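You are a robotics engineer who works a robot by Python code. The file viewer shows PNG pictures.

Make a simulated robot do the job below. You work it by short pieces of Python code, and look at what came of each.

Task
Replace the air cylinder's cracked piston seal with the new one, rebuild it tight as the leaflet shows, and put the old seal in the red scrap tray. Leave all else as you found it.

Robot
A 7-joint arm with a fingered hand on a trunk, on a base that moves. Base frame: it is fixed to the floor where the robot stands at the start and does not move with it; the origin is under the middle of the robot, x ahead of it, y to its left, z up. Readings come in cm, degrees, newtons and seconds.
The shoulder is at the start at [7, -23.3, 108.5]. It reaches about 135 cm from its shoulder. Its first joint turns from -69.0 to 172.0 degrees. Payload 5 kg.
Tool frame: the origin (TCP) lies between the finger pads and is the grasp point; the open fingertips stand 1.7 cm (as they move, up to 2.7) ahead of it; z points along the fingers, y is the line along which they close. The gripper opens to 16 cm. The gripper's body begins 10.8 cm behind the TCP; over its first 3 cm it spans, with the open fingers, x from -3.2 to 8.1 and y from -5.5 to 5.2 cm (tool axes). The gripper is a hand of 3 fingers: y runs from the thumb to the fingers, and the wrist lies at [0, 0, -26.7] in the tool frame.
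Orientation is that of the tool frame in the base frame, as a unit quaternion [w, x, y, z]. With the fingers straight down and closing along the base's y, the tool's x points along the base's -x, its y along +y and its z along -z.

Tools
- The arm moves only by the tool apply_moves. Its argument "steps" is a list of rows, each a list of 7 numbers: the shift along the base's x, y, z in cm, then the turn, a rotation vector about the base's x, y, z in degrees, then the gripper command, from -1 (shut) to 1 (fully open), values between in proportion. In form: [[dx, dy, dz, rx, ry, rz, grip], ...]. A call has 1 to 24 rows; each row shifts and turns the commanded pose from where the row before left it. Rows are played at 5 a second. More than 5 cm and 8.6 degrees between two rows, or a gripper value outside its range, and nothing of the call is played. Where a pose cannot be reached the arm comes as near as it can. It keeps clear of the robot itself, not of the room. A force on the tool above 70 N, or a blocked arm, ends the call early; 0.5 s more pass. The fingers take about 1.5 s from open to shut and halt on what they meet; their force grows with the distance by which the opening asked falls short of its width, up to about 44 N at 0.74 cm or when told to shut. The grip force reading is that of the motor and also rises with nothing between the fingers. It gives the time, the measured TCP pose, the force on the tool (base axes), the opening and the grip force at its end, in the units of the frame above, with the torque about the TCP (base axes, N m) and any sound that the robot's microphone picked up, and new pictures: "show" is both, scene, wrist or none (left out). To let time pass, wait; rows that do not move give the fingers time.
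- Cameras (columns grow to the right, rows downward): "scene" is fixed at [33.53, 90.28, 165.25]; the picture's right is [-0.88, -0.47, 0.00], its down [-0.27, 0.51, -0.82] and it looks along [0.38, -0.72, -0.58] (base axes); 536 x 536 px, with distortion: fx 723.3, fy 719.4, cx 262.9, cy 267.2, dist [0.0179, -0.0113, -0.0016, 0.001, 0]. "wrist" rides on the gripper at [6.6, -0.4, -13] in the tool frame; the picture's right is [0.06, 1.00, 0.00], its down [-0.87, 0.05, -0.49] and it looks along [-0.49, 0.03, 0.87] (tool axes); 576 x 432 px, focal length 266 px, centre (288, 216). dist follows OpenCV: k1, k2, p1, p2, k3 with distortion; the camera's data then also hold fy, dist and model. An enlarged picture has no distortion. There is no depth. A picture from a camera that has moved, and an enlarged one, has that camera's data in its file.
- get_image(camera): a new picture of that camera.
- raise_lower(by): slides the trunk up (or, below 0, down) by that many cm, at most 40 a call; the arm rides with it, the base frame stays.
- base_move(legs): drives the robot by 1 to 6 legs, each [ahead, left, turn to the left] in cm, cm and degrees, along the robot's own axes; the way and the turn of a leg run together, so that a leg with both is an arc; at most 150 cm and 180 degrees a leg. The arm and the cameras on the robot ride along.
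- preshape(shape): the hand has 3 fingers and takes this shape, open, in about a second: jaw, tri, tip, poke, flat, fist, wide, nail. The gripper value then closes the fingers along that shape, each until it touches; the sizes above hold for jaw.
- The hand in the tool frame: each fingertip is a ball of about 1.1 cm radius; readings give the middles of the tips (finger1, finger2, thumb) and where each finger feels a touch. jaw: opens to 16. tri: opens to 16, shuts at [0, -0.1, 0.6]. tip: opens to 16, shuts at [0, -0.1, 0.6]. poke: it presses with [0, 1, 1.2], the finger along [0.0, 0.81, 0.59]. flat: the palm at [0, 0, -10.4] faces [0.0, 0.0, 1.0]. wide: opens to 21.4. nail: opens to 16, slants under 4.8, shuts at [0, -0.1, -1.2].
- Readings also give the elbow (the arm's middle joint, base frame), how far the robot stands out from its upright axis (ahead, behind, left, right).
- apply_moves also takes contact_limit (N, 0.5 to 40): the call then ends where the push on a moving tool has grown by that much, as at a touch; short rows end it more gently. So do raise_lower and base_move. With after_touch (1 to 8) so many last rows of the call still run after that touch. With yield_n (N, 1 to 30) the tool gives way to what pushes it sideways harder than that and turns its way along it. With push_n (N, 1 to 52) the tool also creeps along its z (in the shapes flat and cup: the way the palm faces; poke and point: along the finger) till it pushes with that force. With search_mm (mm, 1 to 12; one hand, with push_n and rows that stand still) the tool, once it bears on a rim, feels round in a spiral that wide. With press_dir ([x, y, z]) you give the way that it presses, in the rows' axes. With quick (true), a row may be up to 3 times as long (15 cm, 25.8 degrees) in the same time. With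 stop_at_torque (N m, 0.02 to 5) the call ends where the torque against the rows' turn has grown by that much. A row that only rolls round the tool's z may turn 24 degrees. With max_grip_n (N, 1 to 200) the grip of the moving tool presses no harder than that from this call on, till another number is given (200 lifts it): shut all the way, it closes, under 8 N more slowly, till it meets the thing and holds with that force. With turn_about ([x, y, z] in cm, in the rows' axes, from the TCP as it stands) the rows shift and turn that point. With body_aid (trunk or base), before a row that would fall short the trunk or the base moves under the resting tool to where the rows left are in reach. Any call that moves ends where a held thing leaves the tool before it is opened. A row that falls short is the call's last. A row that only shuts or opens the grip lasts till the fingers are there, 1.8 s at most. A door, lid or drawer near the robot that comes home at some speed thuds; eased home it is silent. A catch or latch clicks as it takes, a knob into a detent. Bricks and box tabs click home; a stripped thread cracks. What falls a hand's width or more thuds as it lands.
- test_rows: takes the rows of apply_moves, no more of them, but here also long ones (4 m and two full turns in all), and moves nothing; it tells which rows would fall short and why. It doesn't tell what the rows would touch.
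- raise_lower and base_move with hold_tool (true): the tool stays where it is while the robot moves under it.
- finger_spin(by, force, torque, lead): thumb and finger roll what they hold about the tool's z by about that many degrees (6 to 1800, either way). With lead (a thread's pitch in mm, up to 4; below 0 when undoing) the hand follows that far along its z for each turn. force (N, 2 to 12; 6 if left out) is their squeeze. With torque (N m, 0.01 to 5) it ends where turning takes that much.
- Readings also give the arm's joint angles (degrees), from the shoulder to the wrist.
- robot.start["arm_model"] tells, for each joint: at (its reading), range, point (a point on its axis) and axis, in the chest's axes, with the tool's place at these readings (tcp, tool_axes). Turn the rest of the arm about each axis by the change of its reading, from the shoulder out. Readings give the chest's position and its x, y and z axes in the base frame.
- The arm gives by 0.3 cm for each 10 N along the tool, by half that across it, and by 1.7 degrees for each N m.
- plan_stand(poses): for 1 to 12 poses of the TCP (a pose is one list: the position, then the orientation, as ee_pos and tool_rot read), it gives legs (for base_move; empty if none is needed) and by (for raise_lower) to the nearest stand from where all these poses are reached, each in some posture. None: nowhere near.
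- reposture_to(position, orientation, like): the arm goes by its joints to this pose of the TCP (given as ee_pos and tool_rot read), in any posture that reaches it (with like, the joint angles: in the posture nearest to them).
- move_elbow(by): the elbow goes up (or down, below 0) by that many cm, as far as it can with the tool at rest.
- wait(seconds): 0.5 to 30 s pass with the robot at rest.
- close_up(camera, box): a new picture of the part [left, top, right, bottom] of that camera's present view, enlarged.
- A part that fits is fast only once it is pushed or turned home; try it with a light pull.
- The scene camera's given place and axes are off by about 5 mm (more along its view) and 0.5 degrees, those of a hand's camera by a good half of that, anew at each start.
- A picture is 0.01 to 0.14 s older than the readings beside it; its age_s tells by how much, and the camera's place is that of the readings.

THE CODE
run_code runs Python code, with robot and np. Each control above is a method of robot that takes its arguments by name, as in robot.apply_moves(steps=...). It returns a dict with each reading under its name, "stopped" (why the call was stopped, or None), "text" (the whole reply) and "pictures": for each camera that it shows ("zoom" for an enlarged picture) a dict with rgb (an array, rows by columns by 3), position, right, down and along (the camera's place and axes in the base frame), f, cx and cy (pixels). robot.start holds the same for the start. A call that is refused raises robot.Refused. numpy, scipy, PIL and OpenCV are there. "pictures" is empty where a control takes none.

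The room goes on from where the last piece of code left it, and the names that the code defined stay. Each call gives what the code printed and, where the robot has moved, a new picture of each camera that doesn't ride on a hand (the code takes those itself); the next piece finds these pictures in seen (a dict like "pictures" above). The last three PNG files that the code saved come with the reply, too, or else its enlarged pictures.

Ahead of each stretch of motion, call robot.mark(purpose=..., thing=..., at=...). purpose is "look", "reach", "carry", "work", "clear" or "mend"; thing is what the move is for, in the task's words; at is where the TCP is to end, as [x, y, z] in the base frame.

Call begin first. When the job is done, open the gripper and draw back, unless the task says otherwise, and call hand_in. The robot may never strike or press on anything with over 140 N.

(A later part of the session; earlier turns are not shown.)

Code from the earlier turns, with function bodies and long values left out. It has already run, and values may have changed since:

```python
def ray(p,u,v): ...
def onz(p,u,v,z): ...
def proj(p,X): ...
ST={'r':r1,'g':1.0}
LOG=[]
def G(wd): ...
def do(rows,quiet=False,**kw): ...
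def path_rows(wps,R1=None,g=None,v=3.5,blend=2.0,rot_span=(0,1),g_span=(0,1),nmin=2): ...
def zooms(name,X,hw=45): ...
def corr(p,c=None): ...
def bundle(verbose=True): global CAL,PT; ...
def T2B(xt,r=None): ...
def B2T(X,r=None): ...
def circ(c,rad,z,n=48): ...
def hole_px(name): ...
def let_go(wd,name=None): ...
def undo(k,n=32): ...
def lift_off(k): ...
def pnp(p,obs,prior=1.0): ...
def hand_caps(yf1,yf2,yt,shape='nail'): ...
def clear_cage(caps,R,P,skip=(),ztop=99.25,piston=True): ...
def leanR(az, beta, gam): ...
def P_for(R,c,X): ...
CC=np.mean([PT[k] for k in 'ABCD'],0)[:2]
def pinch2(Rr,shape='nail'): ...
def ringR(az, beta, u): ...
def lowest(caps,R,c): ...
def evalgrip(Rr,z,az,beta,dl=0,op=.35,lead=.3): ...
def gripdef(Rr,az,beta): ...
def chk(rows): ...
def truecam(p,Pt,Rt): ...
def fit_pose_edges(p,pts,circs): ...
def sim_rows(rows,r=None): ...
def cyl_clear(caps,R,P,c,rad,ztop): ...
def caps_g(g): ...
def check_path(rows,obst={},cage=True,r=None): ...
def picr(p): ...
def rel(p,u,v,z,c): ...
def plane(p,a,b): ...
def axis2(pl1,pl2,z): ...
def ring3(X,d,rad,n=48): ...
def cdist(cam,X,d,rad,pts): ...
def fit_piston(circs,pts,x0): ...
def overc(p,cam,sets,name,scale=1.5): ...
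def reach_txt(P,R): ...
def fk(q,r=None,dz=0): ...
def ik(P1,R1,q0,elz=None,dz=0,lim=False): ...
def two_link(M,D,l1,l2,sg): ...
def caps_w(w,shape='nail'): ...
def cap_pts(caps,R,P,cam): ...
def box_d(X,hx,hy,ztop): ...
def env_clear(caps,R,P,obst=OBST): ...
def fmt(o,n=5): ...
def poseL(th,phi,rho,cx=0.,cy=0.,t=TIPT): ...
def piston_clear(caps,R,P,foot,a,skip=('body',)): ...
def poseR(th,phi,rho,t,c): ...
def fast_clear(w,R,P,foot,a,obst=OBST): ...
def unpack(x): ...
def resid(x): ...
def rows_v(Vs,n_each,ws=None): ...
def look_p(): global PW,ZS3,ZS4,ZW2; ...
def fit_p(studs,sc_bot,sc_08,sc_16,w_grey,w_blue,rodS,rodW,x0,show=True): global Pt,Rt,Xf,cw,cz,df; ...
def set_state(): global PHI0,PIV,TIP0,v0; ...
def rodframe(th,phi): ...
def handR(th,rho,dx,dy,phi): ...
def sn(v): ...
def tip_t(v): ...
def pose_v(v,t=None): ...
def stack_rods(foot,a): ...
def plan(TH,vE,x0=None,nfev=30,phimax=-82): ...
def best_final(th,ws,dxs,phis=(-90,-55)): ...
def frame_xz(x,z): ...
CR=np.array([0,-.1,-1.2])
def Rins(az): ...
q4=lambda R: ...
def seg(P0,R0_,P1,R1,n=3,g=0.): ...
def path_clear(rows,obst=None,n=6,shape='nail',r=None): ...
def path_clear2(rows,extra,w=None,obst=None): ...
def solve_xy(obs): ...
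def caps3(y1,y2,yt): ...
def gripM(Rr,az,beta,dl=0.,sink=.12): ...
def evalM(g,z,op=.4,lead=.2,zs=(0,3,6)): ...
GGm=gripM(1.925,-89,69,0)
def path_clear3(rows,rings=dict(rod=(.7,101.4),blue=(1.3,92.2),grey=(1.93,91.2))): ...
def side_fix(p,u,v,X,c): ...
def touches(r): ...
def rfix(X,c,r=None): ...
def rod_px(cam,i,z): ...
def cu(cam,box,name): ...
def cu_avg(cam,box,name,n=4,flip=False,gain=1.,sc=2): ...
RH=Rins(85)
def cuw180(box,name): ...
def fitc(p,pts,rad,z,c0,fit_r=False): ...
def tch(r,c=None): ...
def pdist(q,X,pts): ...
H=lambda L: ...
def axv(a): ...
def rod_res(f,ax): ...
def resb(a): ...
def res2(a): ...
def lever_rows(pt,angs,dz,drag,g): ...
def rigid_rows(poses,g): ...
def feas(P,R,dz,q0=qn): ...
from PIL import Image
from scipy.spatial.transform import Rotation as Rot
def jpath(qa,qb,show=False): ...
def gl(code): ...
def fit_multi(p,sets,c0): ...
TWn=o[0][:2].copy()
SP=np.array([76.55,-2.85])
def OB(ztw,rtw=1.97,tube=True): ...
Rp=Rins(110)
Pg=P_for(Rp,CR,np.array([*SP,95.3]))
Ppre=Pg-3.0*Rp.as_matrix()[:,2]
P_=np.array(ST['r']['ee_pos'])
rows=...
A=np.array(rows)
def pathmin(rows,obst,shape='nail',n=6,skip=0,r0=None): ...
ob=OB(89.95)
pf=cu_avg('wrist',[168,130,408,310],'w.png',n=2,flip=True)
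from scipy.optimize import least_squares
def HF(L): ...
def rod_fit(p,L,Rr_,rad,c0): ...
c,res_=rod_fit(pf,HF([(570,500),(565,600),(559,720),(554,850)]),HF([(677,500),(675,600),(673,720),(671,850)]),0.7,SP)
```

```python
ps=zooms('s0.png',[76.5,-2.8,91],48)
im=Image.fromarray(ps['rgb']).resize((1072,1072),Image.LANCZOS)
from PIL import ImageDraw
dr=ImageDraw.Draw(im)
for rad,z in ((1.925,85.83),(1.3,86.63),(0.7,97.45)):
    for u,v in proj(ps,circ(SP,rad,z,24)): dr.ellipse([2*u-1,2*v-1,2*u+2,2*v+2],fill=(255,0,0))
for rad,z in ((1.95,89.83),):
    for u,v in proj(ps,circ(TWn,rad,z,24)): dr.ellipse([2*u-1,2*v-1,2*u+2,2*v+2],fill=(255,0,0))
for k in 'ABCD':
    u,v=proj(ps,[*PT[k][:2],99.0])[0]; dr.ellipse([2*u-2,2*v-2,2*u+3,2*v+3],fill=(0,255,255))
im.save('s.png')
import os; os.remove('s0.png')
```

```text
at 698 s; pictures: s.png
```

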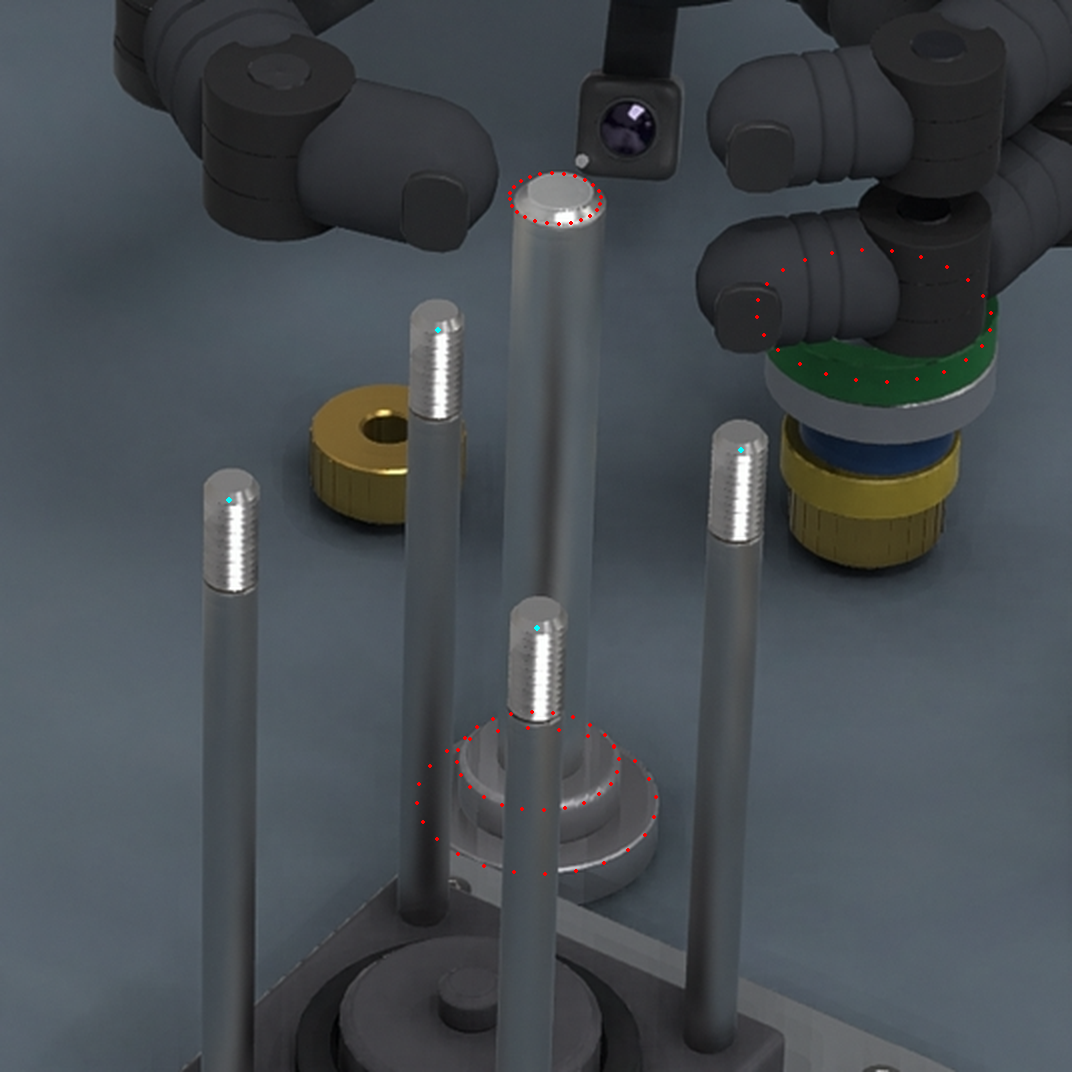

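```python
for e_ in LOG:
    if 545<e_['time']<556: print(e_['time'],e_['ee_pos'],e_['gripper_width'],e_['finger_force'],e_['fingertips'],e_.get('touch'))
Rp=Rins(110)
d=Rp.apply([0.2,-0.23+0.08,1.92+1.28]); print(d)
robot.mark(purpose="reach",thing="piston",at=[76.0,-1.7,95.3])
fr=[0.25,0.3,0.27,0.18]
r=do([[*(d*f_),0,0,0,g_] for f_,g_ in zip(fr,(G(3.2),G(3.2),G(2.9),G(2.4)))])
pf=cu_avg('wrist',[188,130,388,280],'w.png',n=2,flip=True)
ps=zooms('s.png',[76.5,-2.8,92],55)
```

```text
545.7 [73.65, 7.47, 91.44] 2.76 0.0 [[1.54, 2.68, -1.11], [-1.52, 2.15, -1.4], [-0.05, -2.61, -1.35]] [[1.4, 1.92, -1.2], [-1.5, 1.34, -1.79], [0.21, -1.7, -1.36]]
547.0 [73.66, 7.46, 91.44] 2.52 4.7 [[1.56, 2.49, -1.05], [-1.52, 2.15, -1.4], [-0.02, -2.42, -1.27]] [[1.41, 1.88, -1.19], [-1.37, 1.21, -1.78], [0.32, -1.7, -1.03]]
548.4 [73.73, 7.53, 91.72] 2.48 2.5 [[1.56, 2.49, -1.05], [-1.46, 2.02, -1.33], [-0.02, -2.42, -1.27]] [[1.37, 1.9, -1.06], [-1.4, 1.34, -1.9], [0.24, -1.69, -1.03]]
549.9 [73.64, 7.6, 91.35] 3.83 0.0 [[1.52, 3.1, -1.15], [-1.5, 3.06, -1.2], [-0.07, -3.21, -1.28]] None
551.8 [73.26, 7.32, 99.42] 3.06 2.0 [[1.51, 2.49, -1.25], [-1.48, 2.49, -1.13], [0.01, -2.63, -1.52]] None
553.9 [73.46, 7.64, 99.12] 0.89 26.0 [[1.52, 1.4, -1.17], [-1.43, 1.36, -1.31], [0.01, -1.58, -1.48]] [[1.44, 0.73, -1.51], [-1.48, 0.6, -1.55], [0.05, -0.73, -1.49]]
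[-0.95351057  3.05831941 -0.2       ]
time=699.1 ee_pos=[76.03, -1.74, 95.01] force=[-0.1, 0.5, -0.9] torque=[0.03, -0.03, 0.0] gripper_width=2.8 finger_force=2.7 fingertips=[[1.43, 2.36, -1.19], [-1.5, 2.31, -1.18], [0.04, -2.55, -1.44]] yaw=110.1 tilt= [-19.7, 53.8] q= [88.0, 67.0, -125.0, 77.0, -54.0, 97.0, -90.0] STOP= None {"joints allow a turn about the tool's z of": [290.0, -220.0]}
at 699 s; pictures: scene, w.png, s.png
```

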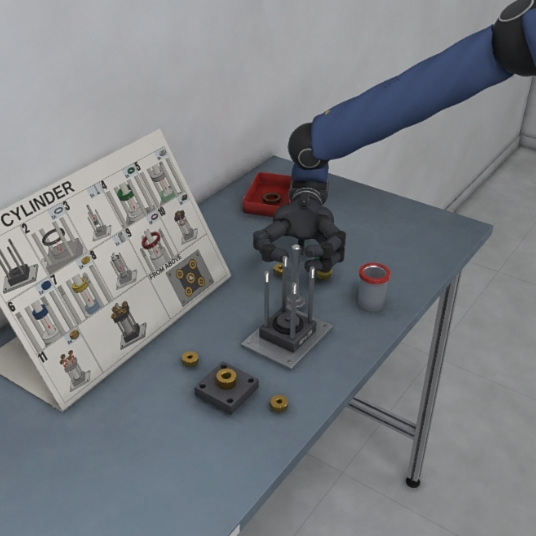

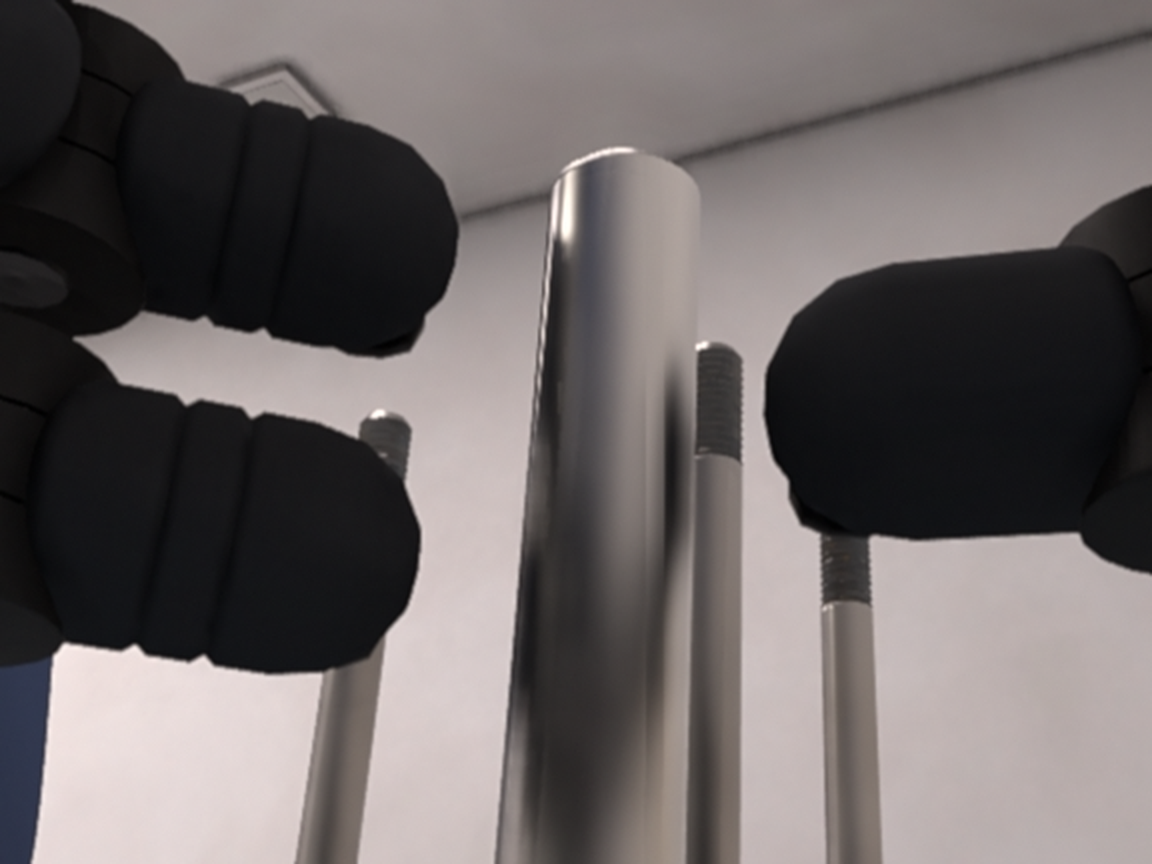

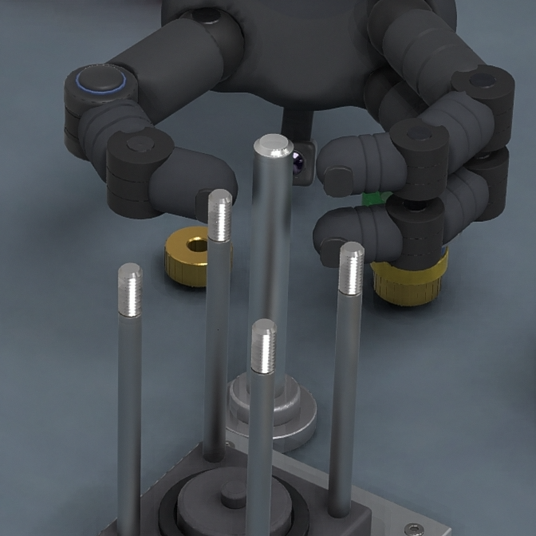

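```python
if 'r' not in pf: pf['r']=ST['r']
c,res_=rod_fit(pf,HF([(551,220),(540,340),(527,500),(512,680),(498,850)]),HF([(700,220),(697,330),(694,500),(690,680),(686,850)]),0.7,SP)
print(c,res_,'tool',np.round(B2T([*c,95.1]),2),' SP in tool',np.round(B2T([*SP,95.1]),2))
print('tip near edge pred',[ (round(1151-2*x[0]),round(863-2*x[1])) for x in proj(corr(pf),[[c[0]+0.24,c[1]-0.66,97.4],[SP[0]+0.24,SP[1]-0.66,97.4]])],'seen (625,152)')
```

```text
[76.5374652  -2.69627331] [-0.016 -0.002  0.001  0.006  0.01   0.006 -0.001  0.002 -0.001 -0.006] tool [-0.09 -0.15 -1.07]  SP in tool [-0.09 -0.11 -1.22]
tip near edge pred [(628, 143), (623, 132)] seen (625,152)
at 699 s; pictures: none, as the robot has not moved
```

```python
d=Rp.apply([0,-0.03,0.17])
r=do([[*d,0,0,0,G(1.9)],[0,0,0,0,0,0,G(0.8)]],max_grip_n=6)
gp=G(0.2)
r=do([[0,0,0,0,0,0,gp]],max_grip_n=24)
Z_TAB=r['ee_pos'][2]; PGRIP=r
pf=cu_avg('wrist',[188,130,388,280],'w.png',n=2,flip=True)
ps=zooms('s.png',[76.5,-2.8,92],55); PS_tab=ps
```

```text
time=700.6 ee_pos=[76.02, -1.57, 95.13] force=[0.2, 0.5, -0.4] torque=[0.01, 0.01, -0.01] gripper_width=1.19 finger_force=5.4 fingertips=[[1.5, 1.47, -1.17], [-1.51, 1.51, -1.16], [0.01, -1.8, -1.44]] yaw=110.0 tilt= [-19.6, 53.8] q= [88.0, 67.0, -124.0, 77.0, -54.0, 96.0, -90.0] STOP= None {'touch': [[1.5, 0.56, -1.28], [-1.46, 0.59, -1.29], [-0.01, -0.81, -1.28]], "joints allow a turn about the tool's z of": [290.0, -220.0]}
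time=701.2 ee_pos=[76.02, -1.56, 95.13] force=[-0.1, 0.3, -1.0] torque=[0.03, -0.02, 0.01] gripper_width=0.93 finger_force=24.4 fingertips=[[1.49, 1.42, -1.11], [-1.48, 1.43, -1.24], [-0.04, -1.8, -1.36]] yaw=110.0 tilt= [-19.6, 53.8] q= [88.0, 67.0, -124.0, 77.0, -54.0, 96.0, -90.0] STOP= None {'mean force': [0.34, 0.0, -0.47], 'touch': [[1.48, 0.55, -1.24], [-1.54, 0.56, -1.26], [0.05, -0.79, -1.3]], "joints allow a turn about the tool's z of": [290.0, -220.0]}
at 701 s; pictures: scene, w.png, s.png
```

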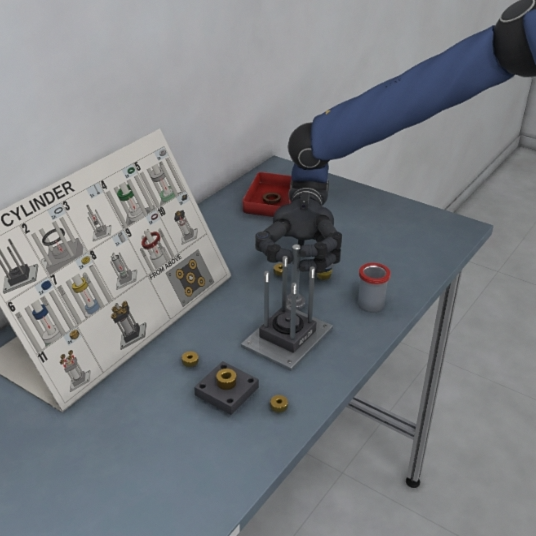

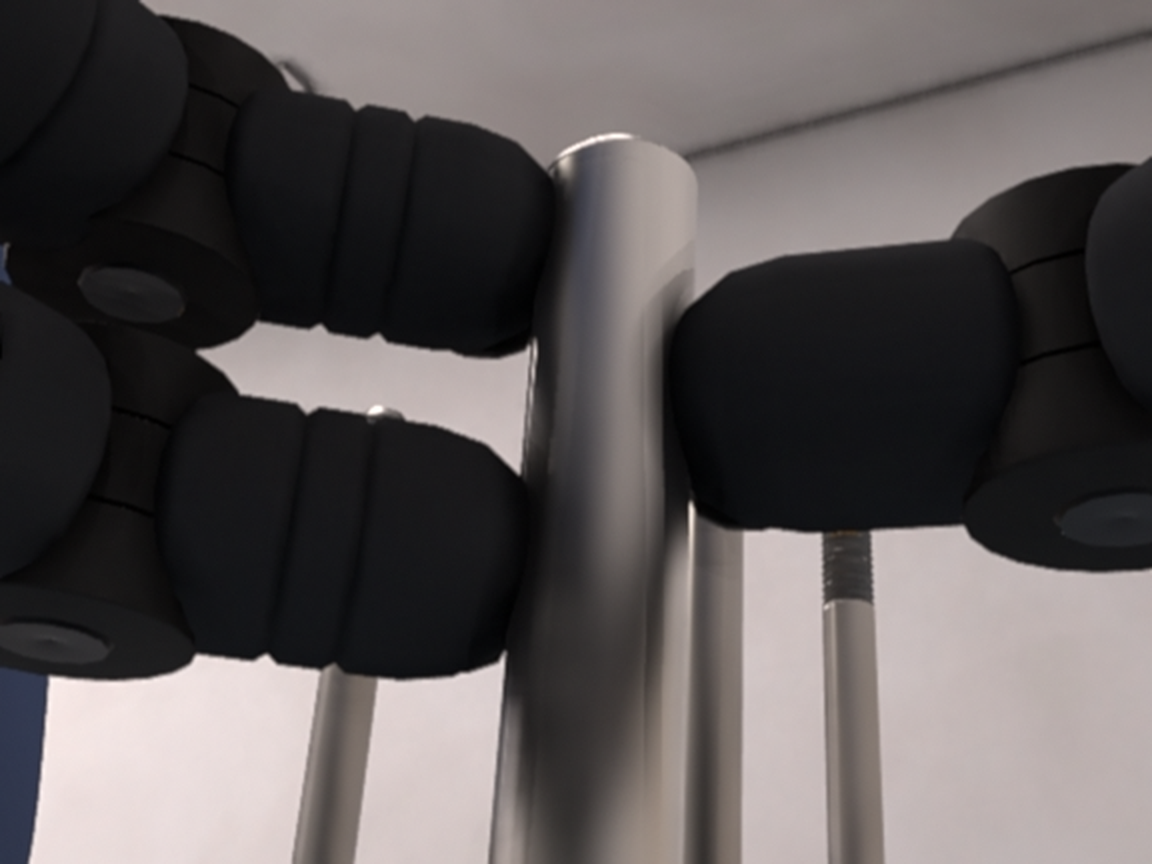

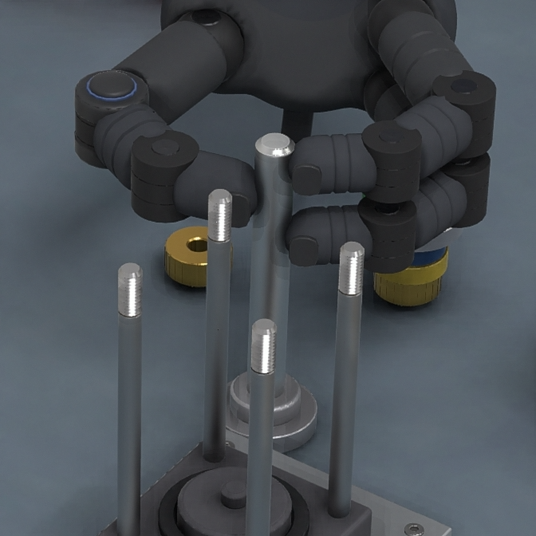

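```python
CRp=np.array([0,-0.12,-1.27]); hG=Z_TAB-85.03
P_=np.array(ST['r']['ee_pos'])
Pc=P_for(RH,CRp,np.array([*CC[:2],88.8+hG])); print(Pc,hG)
robot.mark(purpose="carry",thing="piston",at=[round(x,1) for x in Pc])
rows1=path_rows([np.array([P_[0],P_[1],111.0]),np.array([Pc[0],Pc[1],111.2]),np.array([Pc[0],Pc[1],101.4])],R1=RH,g=gp,v=2.3,blend=1.6,rot_span=(0.25,0.68))
A=np.array(rows1); C=P_+np.cumsum(A[:,:3],0); print(len(rows1)); print(np.round(np.c_[C,np.cumsum(A[:,5])],1))
print(pathmin(rows1,OB(89.95)))
print(robot.test_rows(steps=rows1)['text'][:200] if len(rows1)<=24 else 'long')
```

```text
[73.32843381  7.43235103 98.9       ] 10.099999999999994
20
[[ 76.   -1.6  96.   -0. ]
 [ 76.   -1.6  97.1  -0. ]
 [ 76.   -1.6  98.4  -0. ]
 [ 76.   -1.6 100.   -0. ]
 [ 76.   -1.6 101.7  -0. ]
 [ 76.   -1.6 103.6  -0. ]
 [ 76.   -1.6 105.6  -3.4]
 [ 76.   -1.6 107.7  -7.1]
 [ 76.   -1.5 109.9 -10.8]
 [ 75.5   0.  111.  -14.6]
 [ 74.9   2.1 111.1 -18.3]
 [ 74.3   4.2 111.1 -22.1]
 [ 73.7   6.2 111.2 -25. ]
 [ 73.3   7.4 109.8 -25. ]
 [ 73.3   7.4 108.  -25. ]
 [ 73.3   7.4 106.2 -25. ]
 [ 73.3   7.4 104.7 -25. ]
 [ 73.3   7.4 103.3 -25. ]
 [ 73.3   7.4 102.2 -25. ]
 [ 73.3   7.4 101.4 -25. ]]
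A=0.53@19(f1m) D=1.60@19(tK) B=1.63@19(f1d) table=1.83@0(cam) nutD=2.18@0(cam) ped=2.21@0(cam)
every row is in reach
fingertips at the last pose, as now bent (base frame): [[71.7, 6.4, 99.9], [71.7, 6.3, 102.9], [74.8, 6.0, 101.4]]
at 701 s; pictures: scene
```

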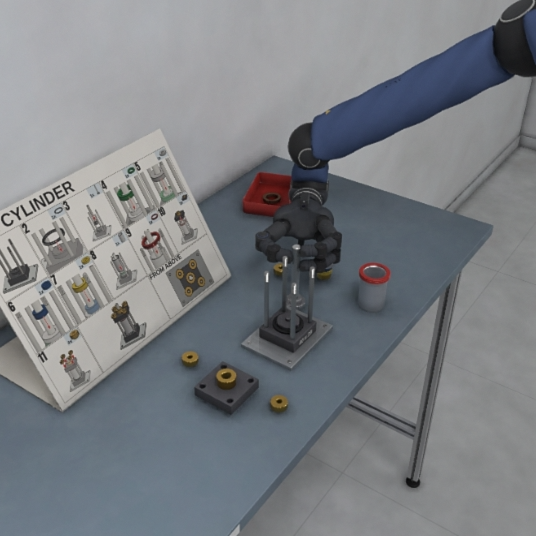

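```python
rows1=path_rows([np.array([P_[0],P_[1],111.0]),np.array([Pc[0],Pc[1],111.2]),np.array([Pc[0],Pc[1],102.2])],R1=RH,g=gp,v=2.2,blend=1.6,rot_span=(0.25,0.68))
assert len(rows1)<=24 and chk(rows1); r=do(rows1)
pf=cu_avg('wrist',[148,60,428,270],'w.png',n=2,flip=True)
ps=zooms('s0.png',[73.3,6.2,92.5],45); os.remove('s0.png')
Image.fromarray(ps['rgb']).resize((1072,1072),Image.LANCZOS).save('s.png')
```

```text
time=707.8 ee_pos=[73.26, 7.58, 102.12] force=[-0.3, 0.5, -1.5] torque=[0.05, 0.01, -0.02] gripper_width=0.85 finger_force=24.2 fingertips=[[1.49, 1.42, -1.11], [-1.47, 1.32, -1.22], [-0.04, -1.8, -1.36]] yaw=85.0 tilt= [5.0, 57.1] q= [-9.0, 58.0, 13.0, 106.0, -58.0, 51.0, -53.0] STOP= None {'touch': [[1.45, 0.69, -1.24], [-1.49, 0.59, -1.23], [-0.05, -0.86, -1.32]], "joints allow a turn about the tool's z of": [230.0, -140.0]}
at 708 s; pictures: scene, w.png, s.png
```

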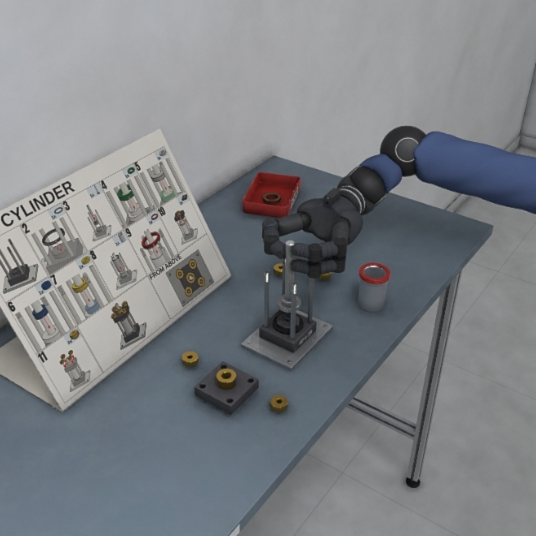

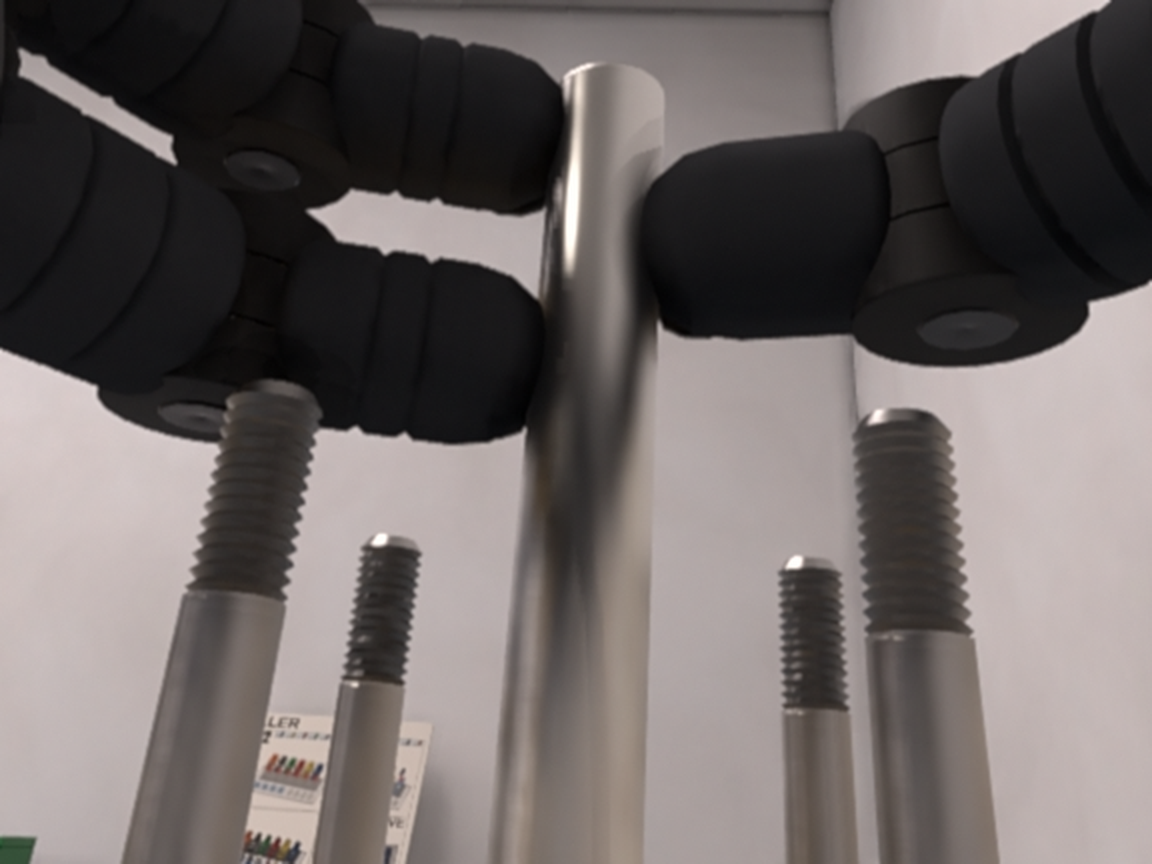

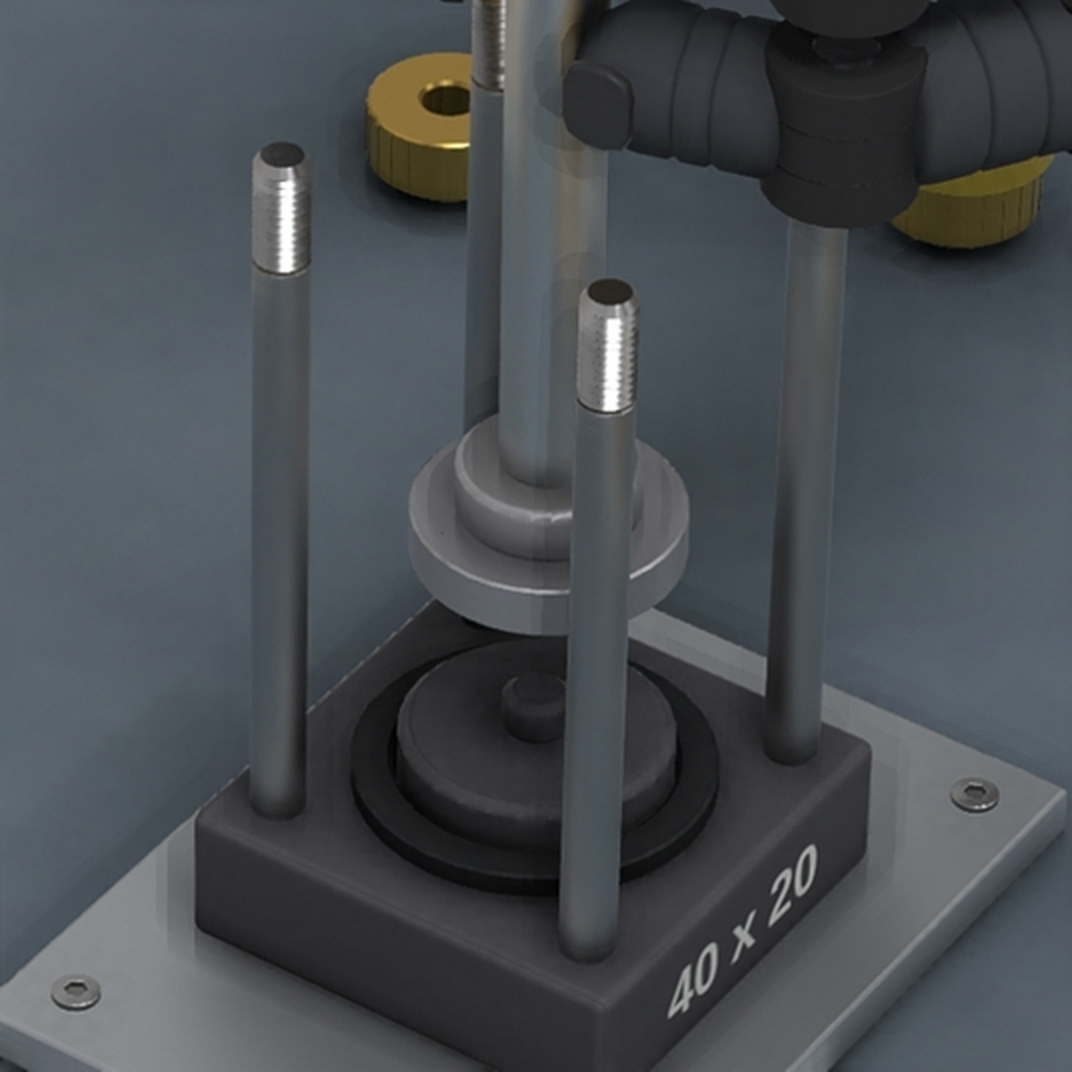

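```python
print(ST['r']['elbow'],ST['r']['chest position'])
def fit_s(p,pts,rad,z,c0,fit_r=False):
    X=np.array([onz(p,u,v,z)[:2] for u,v in pts])
    if fit_r:
        o=least_squares(lambda c:np.linalg.norm(X-c[:2],axis=1)-c[2],[*c0[:2],rad])
    else: o=least_squares(lambda c:np.linalg.norm(X-c,axis=1)-rad,np.array(c0[:2],float))
    return np.round(o.x,3),np.round(o.fun,2)
zb=ST['r']['ee_pos'][2]-hG
print('flange top',fit_s(ps,H([(409,512),(690,515),(545,593),(450,570),(650,571),(445,452),(660,455),(490,585)]),1.925,zb+0.77,CC,True))
print('flange bot',fit_s(ps,H([(545,635),(450,610),(650,612),(412,565),(686,568),(490,628)]),1.925,zb+0.02,CC))
print('pin top',onz(ps,*H([(537,688)])[0],89.4))
print('spigot',fit_s(ps,H([(396,742),(679,745),(535,823),(440,800),(640,797),(440,672),(640,675),(490,817)]),1.97,88.7,CC,True))
# wrist: studs and rod
if 'r' not in pf: pf['r']=ST['r']
st={'A':([(181,620),(155,730),(127,845)],[(283,620),(267,730),(250,845)]),'B':([(338,700),(328,780),(317,850)],[(403,700),(395,780),(388,850)]),
    'C':([(783,725),(784,790),(786,850)],[(850,725),(853,790),(856,850)]),'D':([(866,660),(870,760),(874,850)],[(975,660),(986,760),(997,850)])}
for k,(L,R_) in st.items():
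    c,res_=rod_fit(pf,HF(L),HF(R_),0.4,PT[k][:2]); print(k,np.round(c,2),np.round(PT[k][:2],2))
c,res_=rod_fit(pf,HF([(526,450),(513,600),(502,730),(490,850)]),HF([(656,400),(651,600),(647,730),(644,850)]),0.7,CC[:2]); print('rod',np.round(c,2),res_, 'from hand',np.round(T2B(CRp),2),CC)
```

```text
[24.22, -31.39, 103.14] [8.96, 37.66, 132.28]
flange top (array([73.364,  5.928,  1.932]), array([ 0.02, -0.01, -0.03,  0.04, -0.  , -0.04,  0.03, -0.01]))
flange bot (array([73.381,  5.908]), array([-0.03,  0.01,  0.01,  0.  ,  0.  ,  0.01]))
pin top [73.57010185  5.76648616 89.4       ]
spigot (array([73.479,  5.898,  1.97 ]), array([ 0.03,  0.02, -0.03,  0.04, -0.01, -0.04,  0.01, -0.02]))
A [70.52  3.94] [70.4   3.91]
B [71.11  9.66] [71.11  9.1 ]
C [76.55  9.16] [76.27  8.41]
D [75.74  3.31] [75.57  3.21]
rod [73.41  6.34] [-0.012 -0.005 -0.001  0.018  0.01   0.004 -0.006 -0.008] from hand [ 73.27   6.3  102.12] [73.33728938  6.15672507]
at 708 s; pictures: none, as the robot has not moved
```

```python
robot.mark(purpose="carry",thing="piston",at=[73.35,7.5,98.9])
rows=[[0.05,-0.04,-0.9,0,0,0,gp],[0.04,-0.03,-0.9,0,0,0,gp],[0,0,-0.5,0,0,0,gp]]+[[0,0,-0.2,0,0,0,gp]]*6
r=do(rows,contact_limit=4.0)
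ps=zooms('s0.png',[73.3,6.2,91],35); os.remove('s0.png')
Image.fromarray(ps['rgb']).resize((1072,1072),Image.LANCZOS).save('s.png')
```

```text
time=710.5 ee_pos=[73.32, 7.42, 99.12] force=[-0.3, -0.3, -0.7] torque=[0.03, 0.0, 0.01] gripper_width=0.79 finger_force=23.5 fingertips=[[1.51, 1.23, -1.19], [-1.47, 1.32, -1.22], [-0.04, -1.8, -1.36]] yaw=84.9 tilt= [5.1, 57.1] q= [-9.0, 58.0, 10.0, 104.0, -58.0, 52.0, -56.0] STOP= stopped in row 9: the force on the tool changed by as much as was asked; the commanded pose now lies on the row's line, as far along as the tool got {'touch': [[1.47, 0.56, -1.25], [-1.47, 0.52, -1.32], [-0.02, -0.77, -1.24]], "joints allow a turn about the tool's z of": [230.0, -140.0], 'stopped in row 9': "the force on the tool changed by as much as was asked; the commanded pose now lies on the row's line, as far along as the tool got"}
at 710 s; pictures: scene, s.png
```

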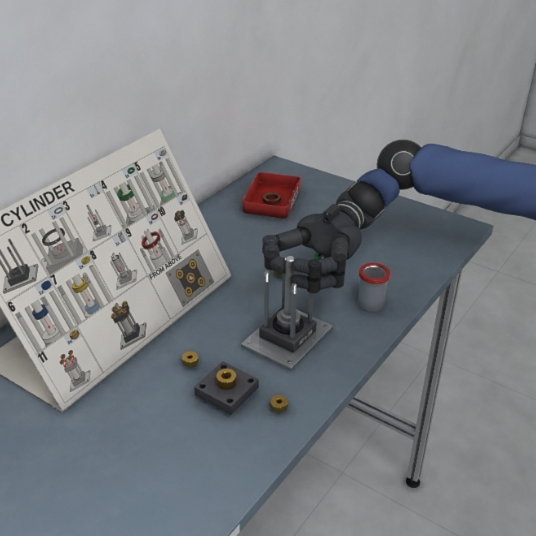

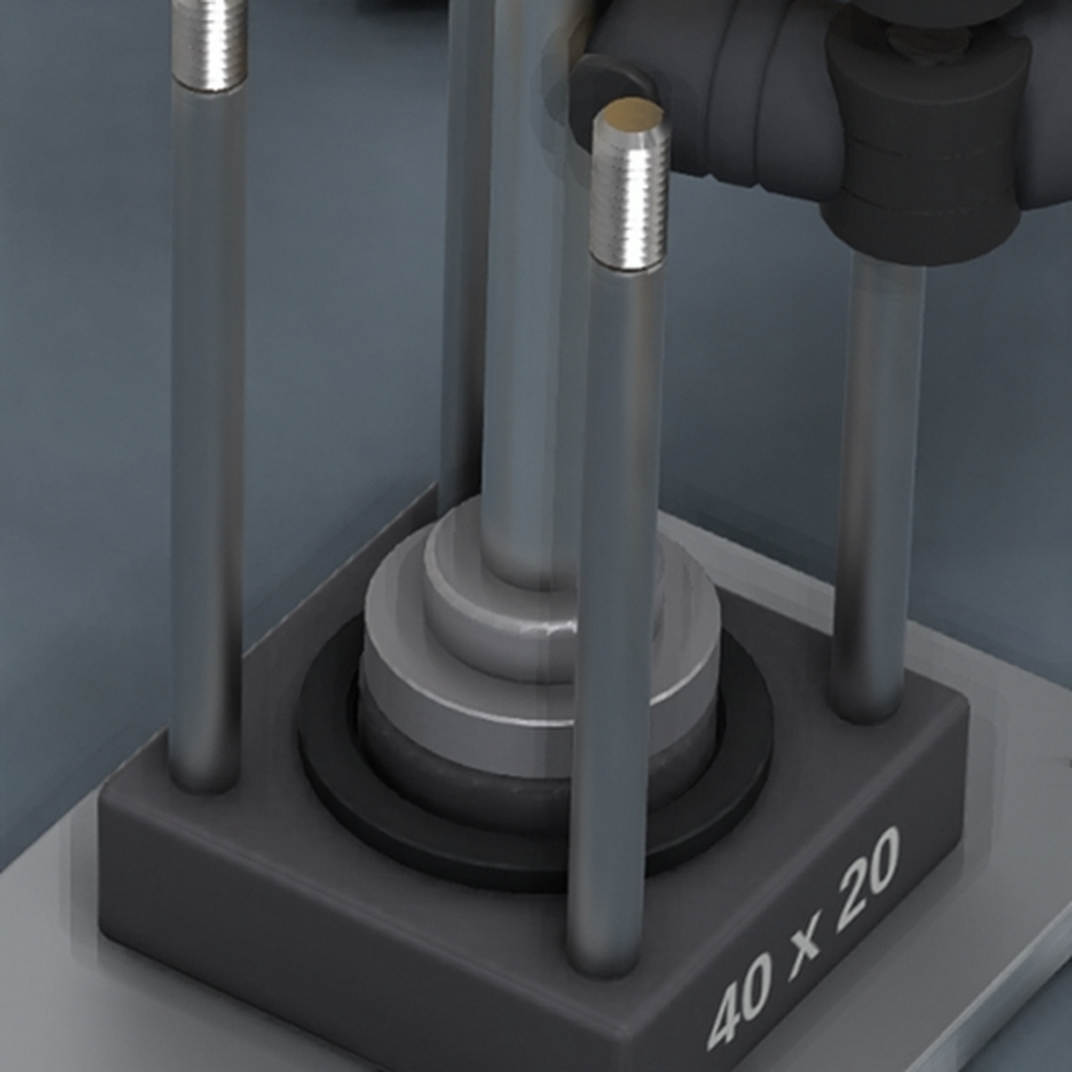

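```python
pts=H([(365,612),(722,617),(545,722),(420,696),(670,697),(470,713),(400,545),(690,545)])
for z in (89.4,89.57,89.8,90.17):
    print(z,fit_s(ps,pts,1.925,z,CC))
print('spigot foot/o-ring', fit_s(ps,H([(298,715),(774,722),(535,868),(380,825),(700,820)]),2.6,88.1,CC,True))
```

```text
89.4 (array([73.601,  5.538]), array([ 0.03,  0.01, -0.04,  0.08,  0.04,  0.01,  0.02,  0.08]))
89.57 (array([73.513,  5.725]), array([ 0.03,  0.01, -0.04,  0.08,  0.04,  0.01,  0.01,  0.07]))
89.8 (array([73.392,  5.979]), array([ 0.02,  0.  , -0.04,  0.07,  0.04,  0.  ,  0.  ,  0.07]))
90.17 (array([73.199,  6.387]), array([ 0.02, -0.01, -0.05,  0.07,  0.03, -0.  , -0.01,  0.05]))
spigot foot/o-ring (array([73.622,  5.691,  2.602]), array([-0.01,  0.03,  0.05, -0.01, -0.06]))
at 710 s; pictures: none, as the robot has not moved
```

```python
ps_before=ps
robot.mark(purpose="work",thing="piston",at=[73.3,7.4,98.8])
r=do([[0,0,0,0,0,0,gp]]*5,push_n=9,press_dir=[0,0,-1])
ps=zooms('s0.png',[73.3,6.2,91],35); os.remove('s0.png')
a_=np.array(Image.fromarray(ps_before['rgb']).crop((130,200,430,480)).resize((600,560),Image.LANCZOS)); b_=np.array(Image.fromarray(ps['rgb']).crop((130,200,430,480)).resize((600,560),Image.LANCZOS))
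Image.fromarray(np.hstack([a_,b_])).save('s.png')
```

```text
time=711.6 ee_pos=[73.34, 7.45, 99.07] force=[-1.2, -1.2, 7.6] torque=[-0.06, -0.02, 0.01] gripper_width=0.79 finger_force=23.9 fingertips=[[1.51, 1.23, -1.19], [-1.47, 1.32, -1.22], [-0.04, -1.8, -1.36]] yaw=85.0 tilt= [5.0, 57.1] q= [-8.0, 58.0, 9.0, 104.0, -58.0, 52.0, -57.0] STOP= None {'mean force': [-0.47, -0.18, 6.49], 'touch': [[1.5, 0.62, -1.32], [-1.53, 0.51, -1.33], [0.0, -0.9, -1.33]], "joints allow a turn about the tool's z of": [230.0, -140.0]}
at 712 s; pictures: scene, s.png
```

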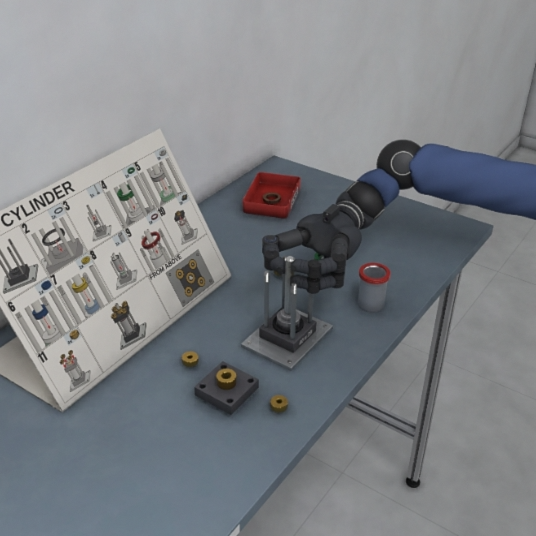

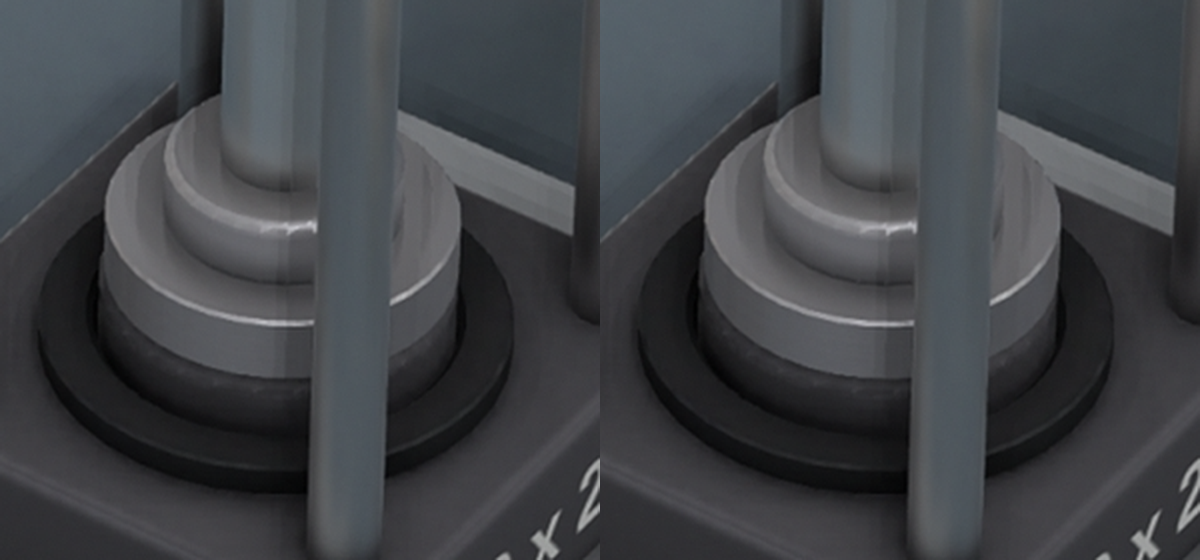

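```python
print('cage',evalM(GGm,90.25))
Rg=GGm['R']; cg_=GGm['c']
TWn=np.array([75.19,-12.64])
Pgt=P_for(Rg,cg_,np.array([*TWn,89.7])); print(Pgt)
print('tower',fmt(env_clear(caps_w(4.15,'nail'),Rg,Pgt,OB(89.9)),7))
P_=np.array(ST['r']['ee_pos'])
op=[[0,0,0.12,0,0,0,G(1.6)],[0,0,0.1,0,0,0,G(2.6)],[0,0,0.1,0,0,0,G(3.0)]]
Pho=Pgt+[0,0,2.6]
r0=dict(ST['r']); r0['ee_pos']=list(P_+[0,0,0.32]); ST_r=ST['r']; ST['r']=r0; g_=ST['g']; ST['g']=G(3.0)
rows=path_rows([P_+[0,0,4.0],np.array([74.2,-1.0,102.8]),Pho+[0,0.3,3.0],Pho],R1=Rg,g=G(4.3),v=2.3,blend=1.5,rot_span=(0.3,0.85),g_span=(0.3,0.7))
ST['r']=ST_r; ST['g']=g_
allr=op+rows; print(len(allr)); ob=OB(89.9); ob['rod']=((73.4,6.2),0.7,101.4)
print(pathmin(allr,ob,skip=2)); print(robot.test_rows(steps=allr)['text'][:300])
```

```text
cage {'A': (np.float64(0.6753128097141616), 'f1d'), 'B': (np.float64(0.46789542922591826), 'f2n'), 'C': (np.float64(0.518072615028548), 'tn'), 'D': (np.float64(1.5566212042878402), 'td'), 'tube': (np.float64(3.4541574191258895), 'body'), 'table': (np.float64(2.29348658201219), 'cam'), 'block': (np.float64(1.1567862084139109), 'td'), 'rod': (np.float64(0.41), 'f2d')}
[ 75.32769643 -11.20640134  89.9453262 ]
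tower ped:td=0.25 table:cam=1.74 nutD:tK=2.50 tube:f1m=3.50 plate:tn=10.91 D:f2n=13.43 block:f2n=13.75
19
rod=0.71@2(td) C=1.01@2(td) A=1.04@2(f1d) D=1.15@2(td) B=1.18@2(f1n) ped=1.56@18(td)
every row is in reach
fingertips at the last pose, as now bent (base frame): [[73.7, -12.8, 91.7], [74.5, -11.8, 94.4], [77.0, -12.6, 92.4]]
at 712 s; pictures: scene
```

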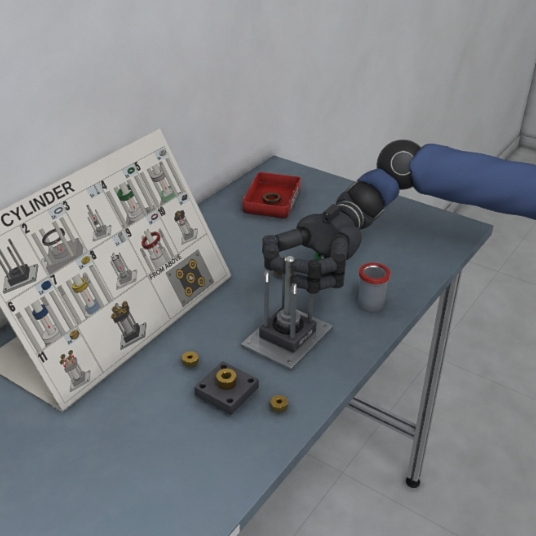

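```python
robot.mark(purpose="clear",thing="piston",at=[73.4,7.4,102.5])
r=do(op,max_grip_n=200,quiet=True)
robot.mark(purpose="reach",thing="new green seal",at=[round(x,1) for x in Pgt])
P_=np.array(ST['r']['ee_pos'])
rows=path_rows([P_+[0,0,3.8],np.array([74.2,-1.0,102.8]),Pho+[0,0.3,3.0],Pho],R1=Rg,g=G(4.3),v=2.3,blend=1.5,rot_span=(0.3,0.85),g_span=(0.3,0.7))
print(pathmin(rows,ob)); r=do(rows)
print(r['elbow'])
pf=cu_avg('wrist',[188,90,388,240],'w.png',n=2,flip=True)
ps=zooms('s.png',[75,-5,94],75)
```

```text
rod=0.74@0(td) A=1.02@0(f1d) C=1.07@0(td) D=1.18@0(td) B=1.20@0(f1n) ped=1.56@15(td)
time=717.2 ee_pos=[75.28, -11.15, 92.5] force=[-0.1, -0.2, 0.8] torque=[0.0, 0.0, 0.02] gripper_width=4.01 finger_force=0.1 fingertips=[[1.41, 3.19, -1.17], [-1.48, 3.11, -1.08], [0.02, -3.29, -1.35]] yaw=87.0 tilt= [-2.6, 53.6] q= [29.0, 79.0, -41.0, 80.0, -75.0, 62.0, -73.0] STOP= None {"joints allow a turn about the tool's z of": [250.0, -100.0]}
[34.43, -36.84, 122.49]
at 717 s; pictures: scene, w.png, s.png
```

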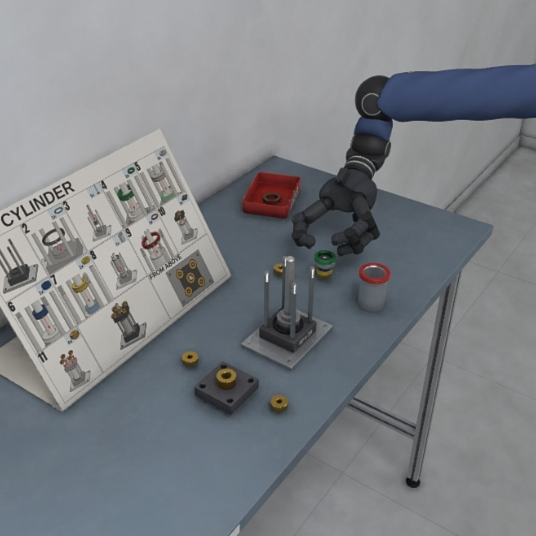

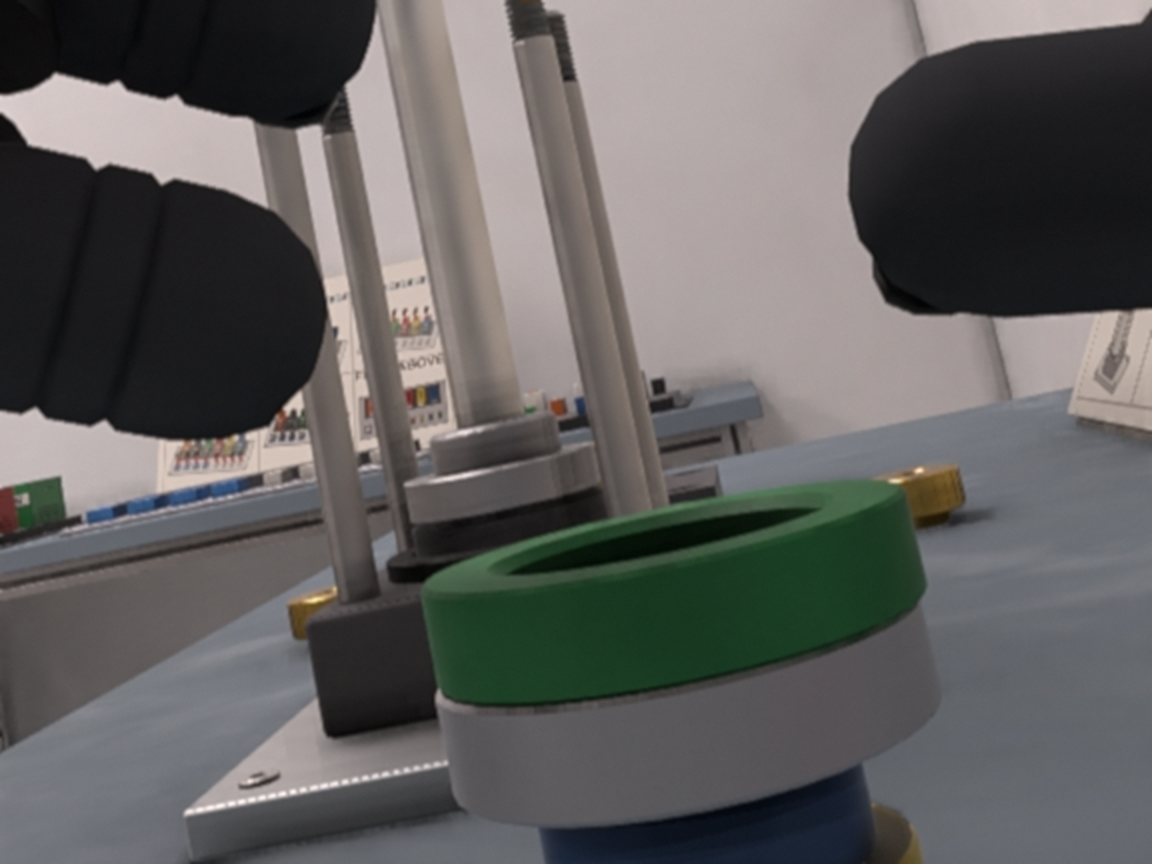

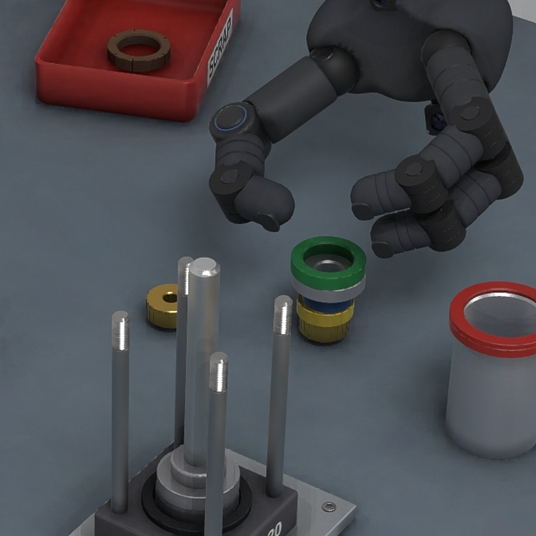

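```python
def curve_d(q,X,pts):
    U=np.array(proj(q,X)); out=[]
    A_=U; B_=np.roll(U,-1,0); D=B_-A_
    for p_ in np.array(pts,float):
        t=np.clip(((p_-A_)*D).sum(1)/np.maximum((D*D).sum(1),1e-9),0,1); dd=p_-(A_+t[:,None]*D); n_=np.linalg.norm(dd,axis=1); i=n_.argmin()
        out.append(n_[i]*np.sign(D[i,0]*dd[i,1]-D[i,1]*dd[i,0]))
    return np.array(out)
def sil_d(q,c,rad,L,Rr_):
    o_=np.array(q['position'],float); out=[]
    for pts,sg in ((L,1),(Rr_,-1)):
        for u,v in pts:
            d=ray(q,u,v); d=d[1] if isinstance(d,tuple) else d
            d2=np.array(d[:2])/np.linalg.norm(d[:2]); w=np.array(c[:2])-o_[:2]
            out.append(((d2[1]*w[0]-d2[0]*w[1])*sg-rad)*q['f']/np.linalg.norm(w))
    return np.array(out)
def fit3(p,curves,sils,X0,wdepth=0.0):
    q=corr(p)
    def f_(X):
        o=[curve_d(q,circ(X[:2],rad,X[2]+dz_,96),pts) for pts,rad,dz_ in curves]+[sil_d(q,X,rad,L,R_) for L,R_,rad in sils]
        return np.concatenate(o)
    o=least_squares(f_,np.array(X0,float)); return o.x,np.round(o.fun,1)
if 'r' not in pf: pf['r']=ST['r']
X,res_=fit3(pf,[(HF([(500,548),(640,513),(800,484),(868,479)]),1.90,0.0),(HF([(500,706),(600,699),(750,669),(860,637)]),1.95,-0.78),(HF([(550,828),(700,811),(860,763)]),1.9,-1.58)],
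   [(HF([(424,615),(434,672)]),HF([(912,520),(924,575)]),1.95)],[*TWn,89.85])
print(np.round(X,3),res_); print('tool',np.round(B2T(X),2)); GRX=X
```

```text
[ 75.098 -12.918  89.845] [ 1.  -0.2 -0.2 -0.3 -1.3 -0.7 -0.5  1.3  1.2  0.4 -0.1 -0.5 -0.  -0.
 -0.6]
tool [ 3.06 -0.59 -0.71]
at 717 s; pictures: none, as the robot has not moved
```

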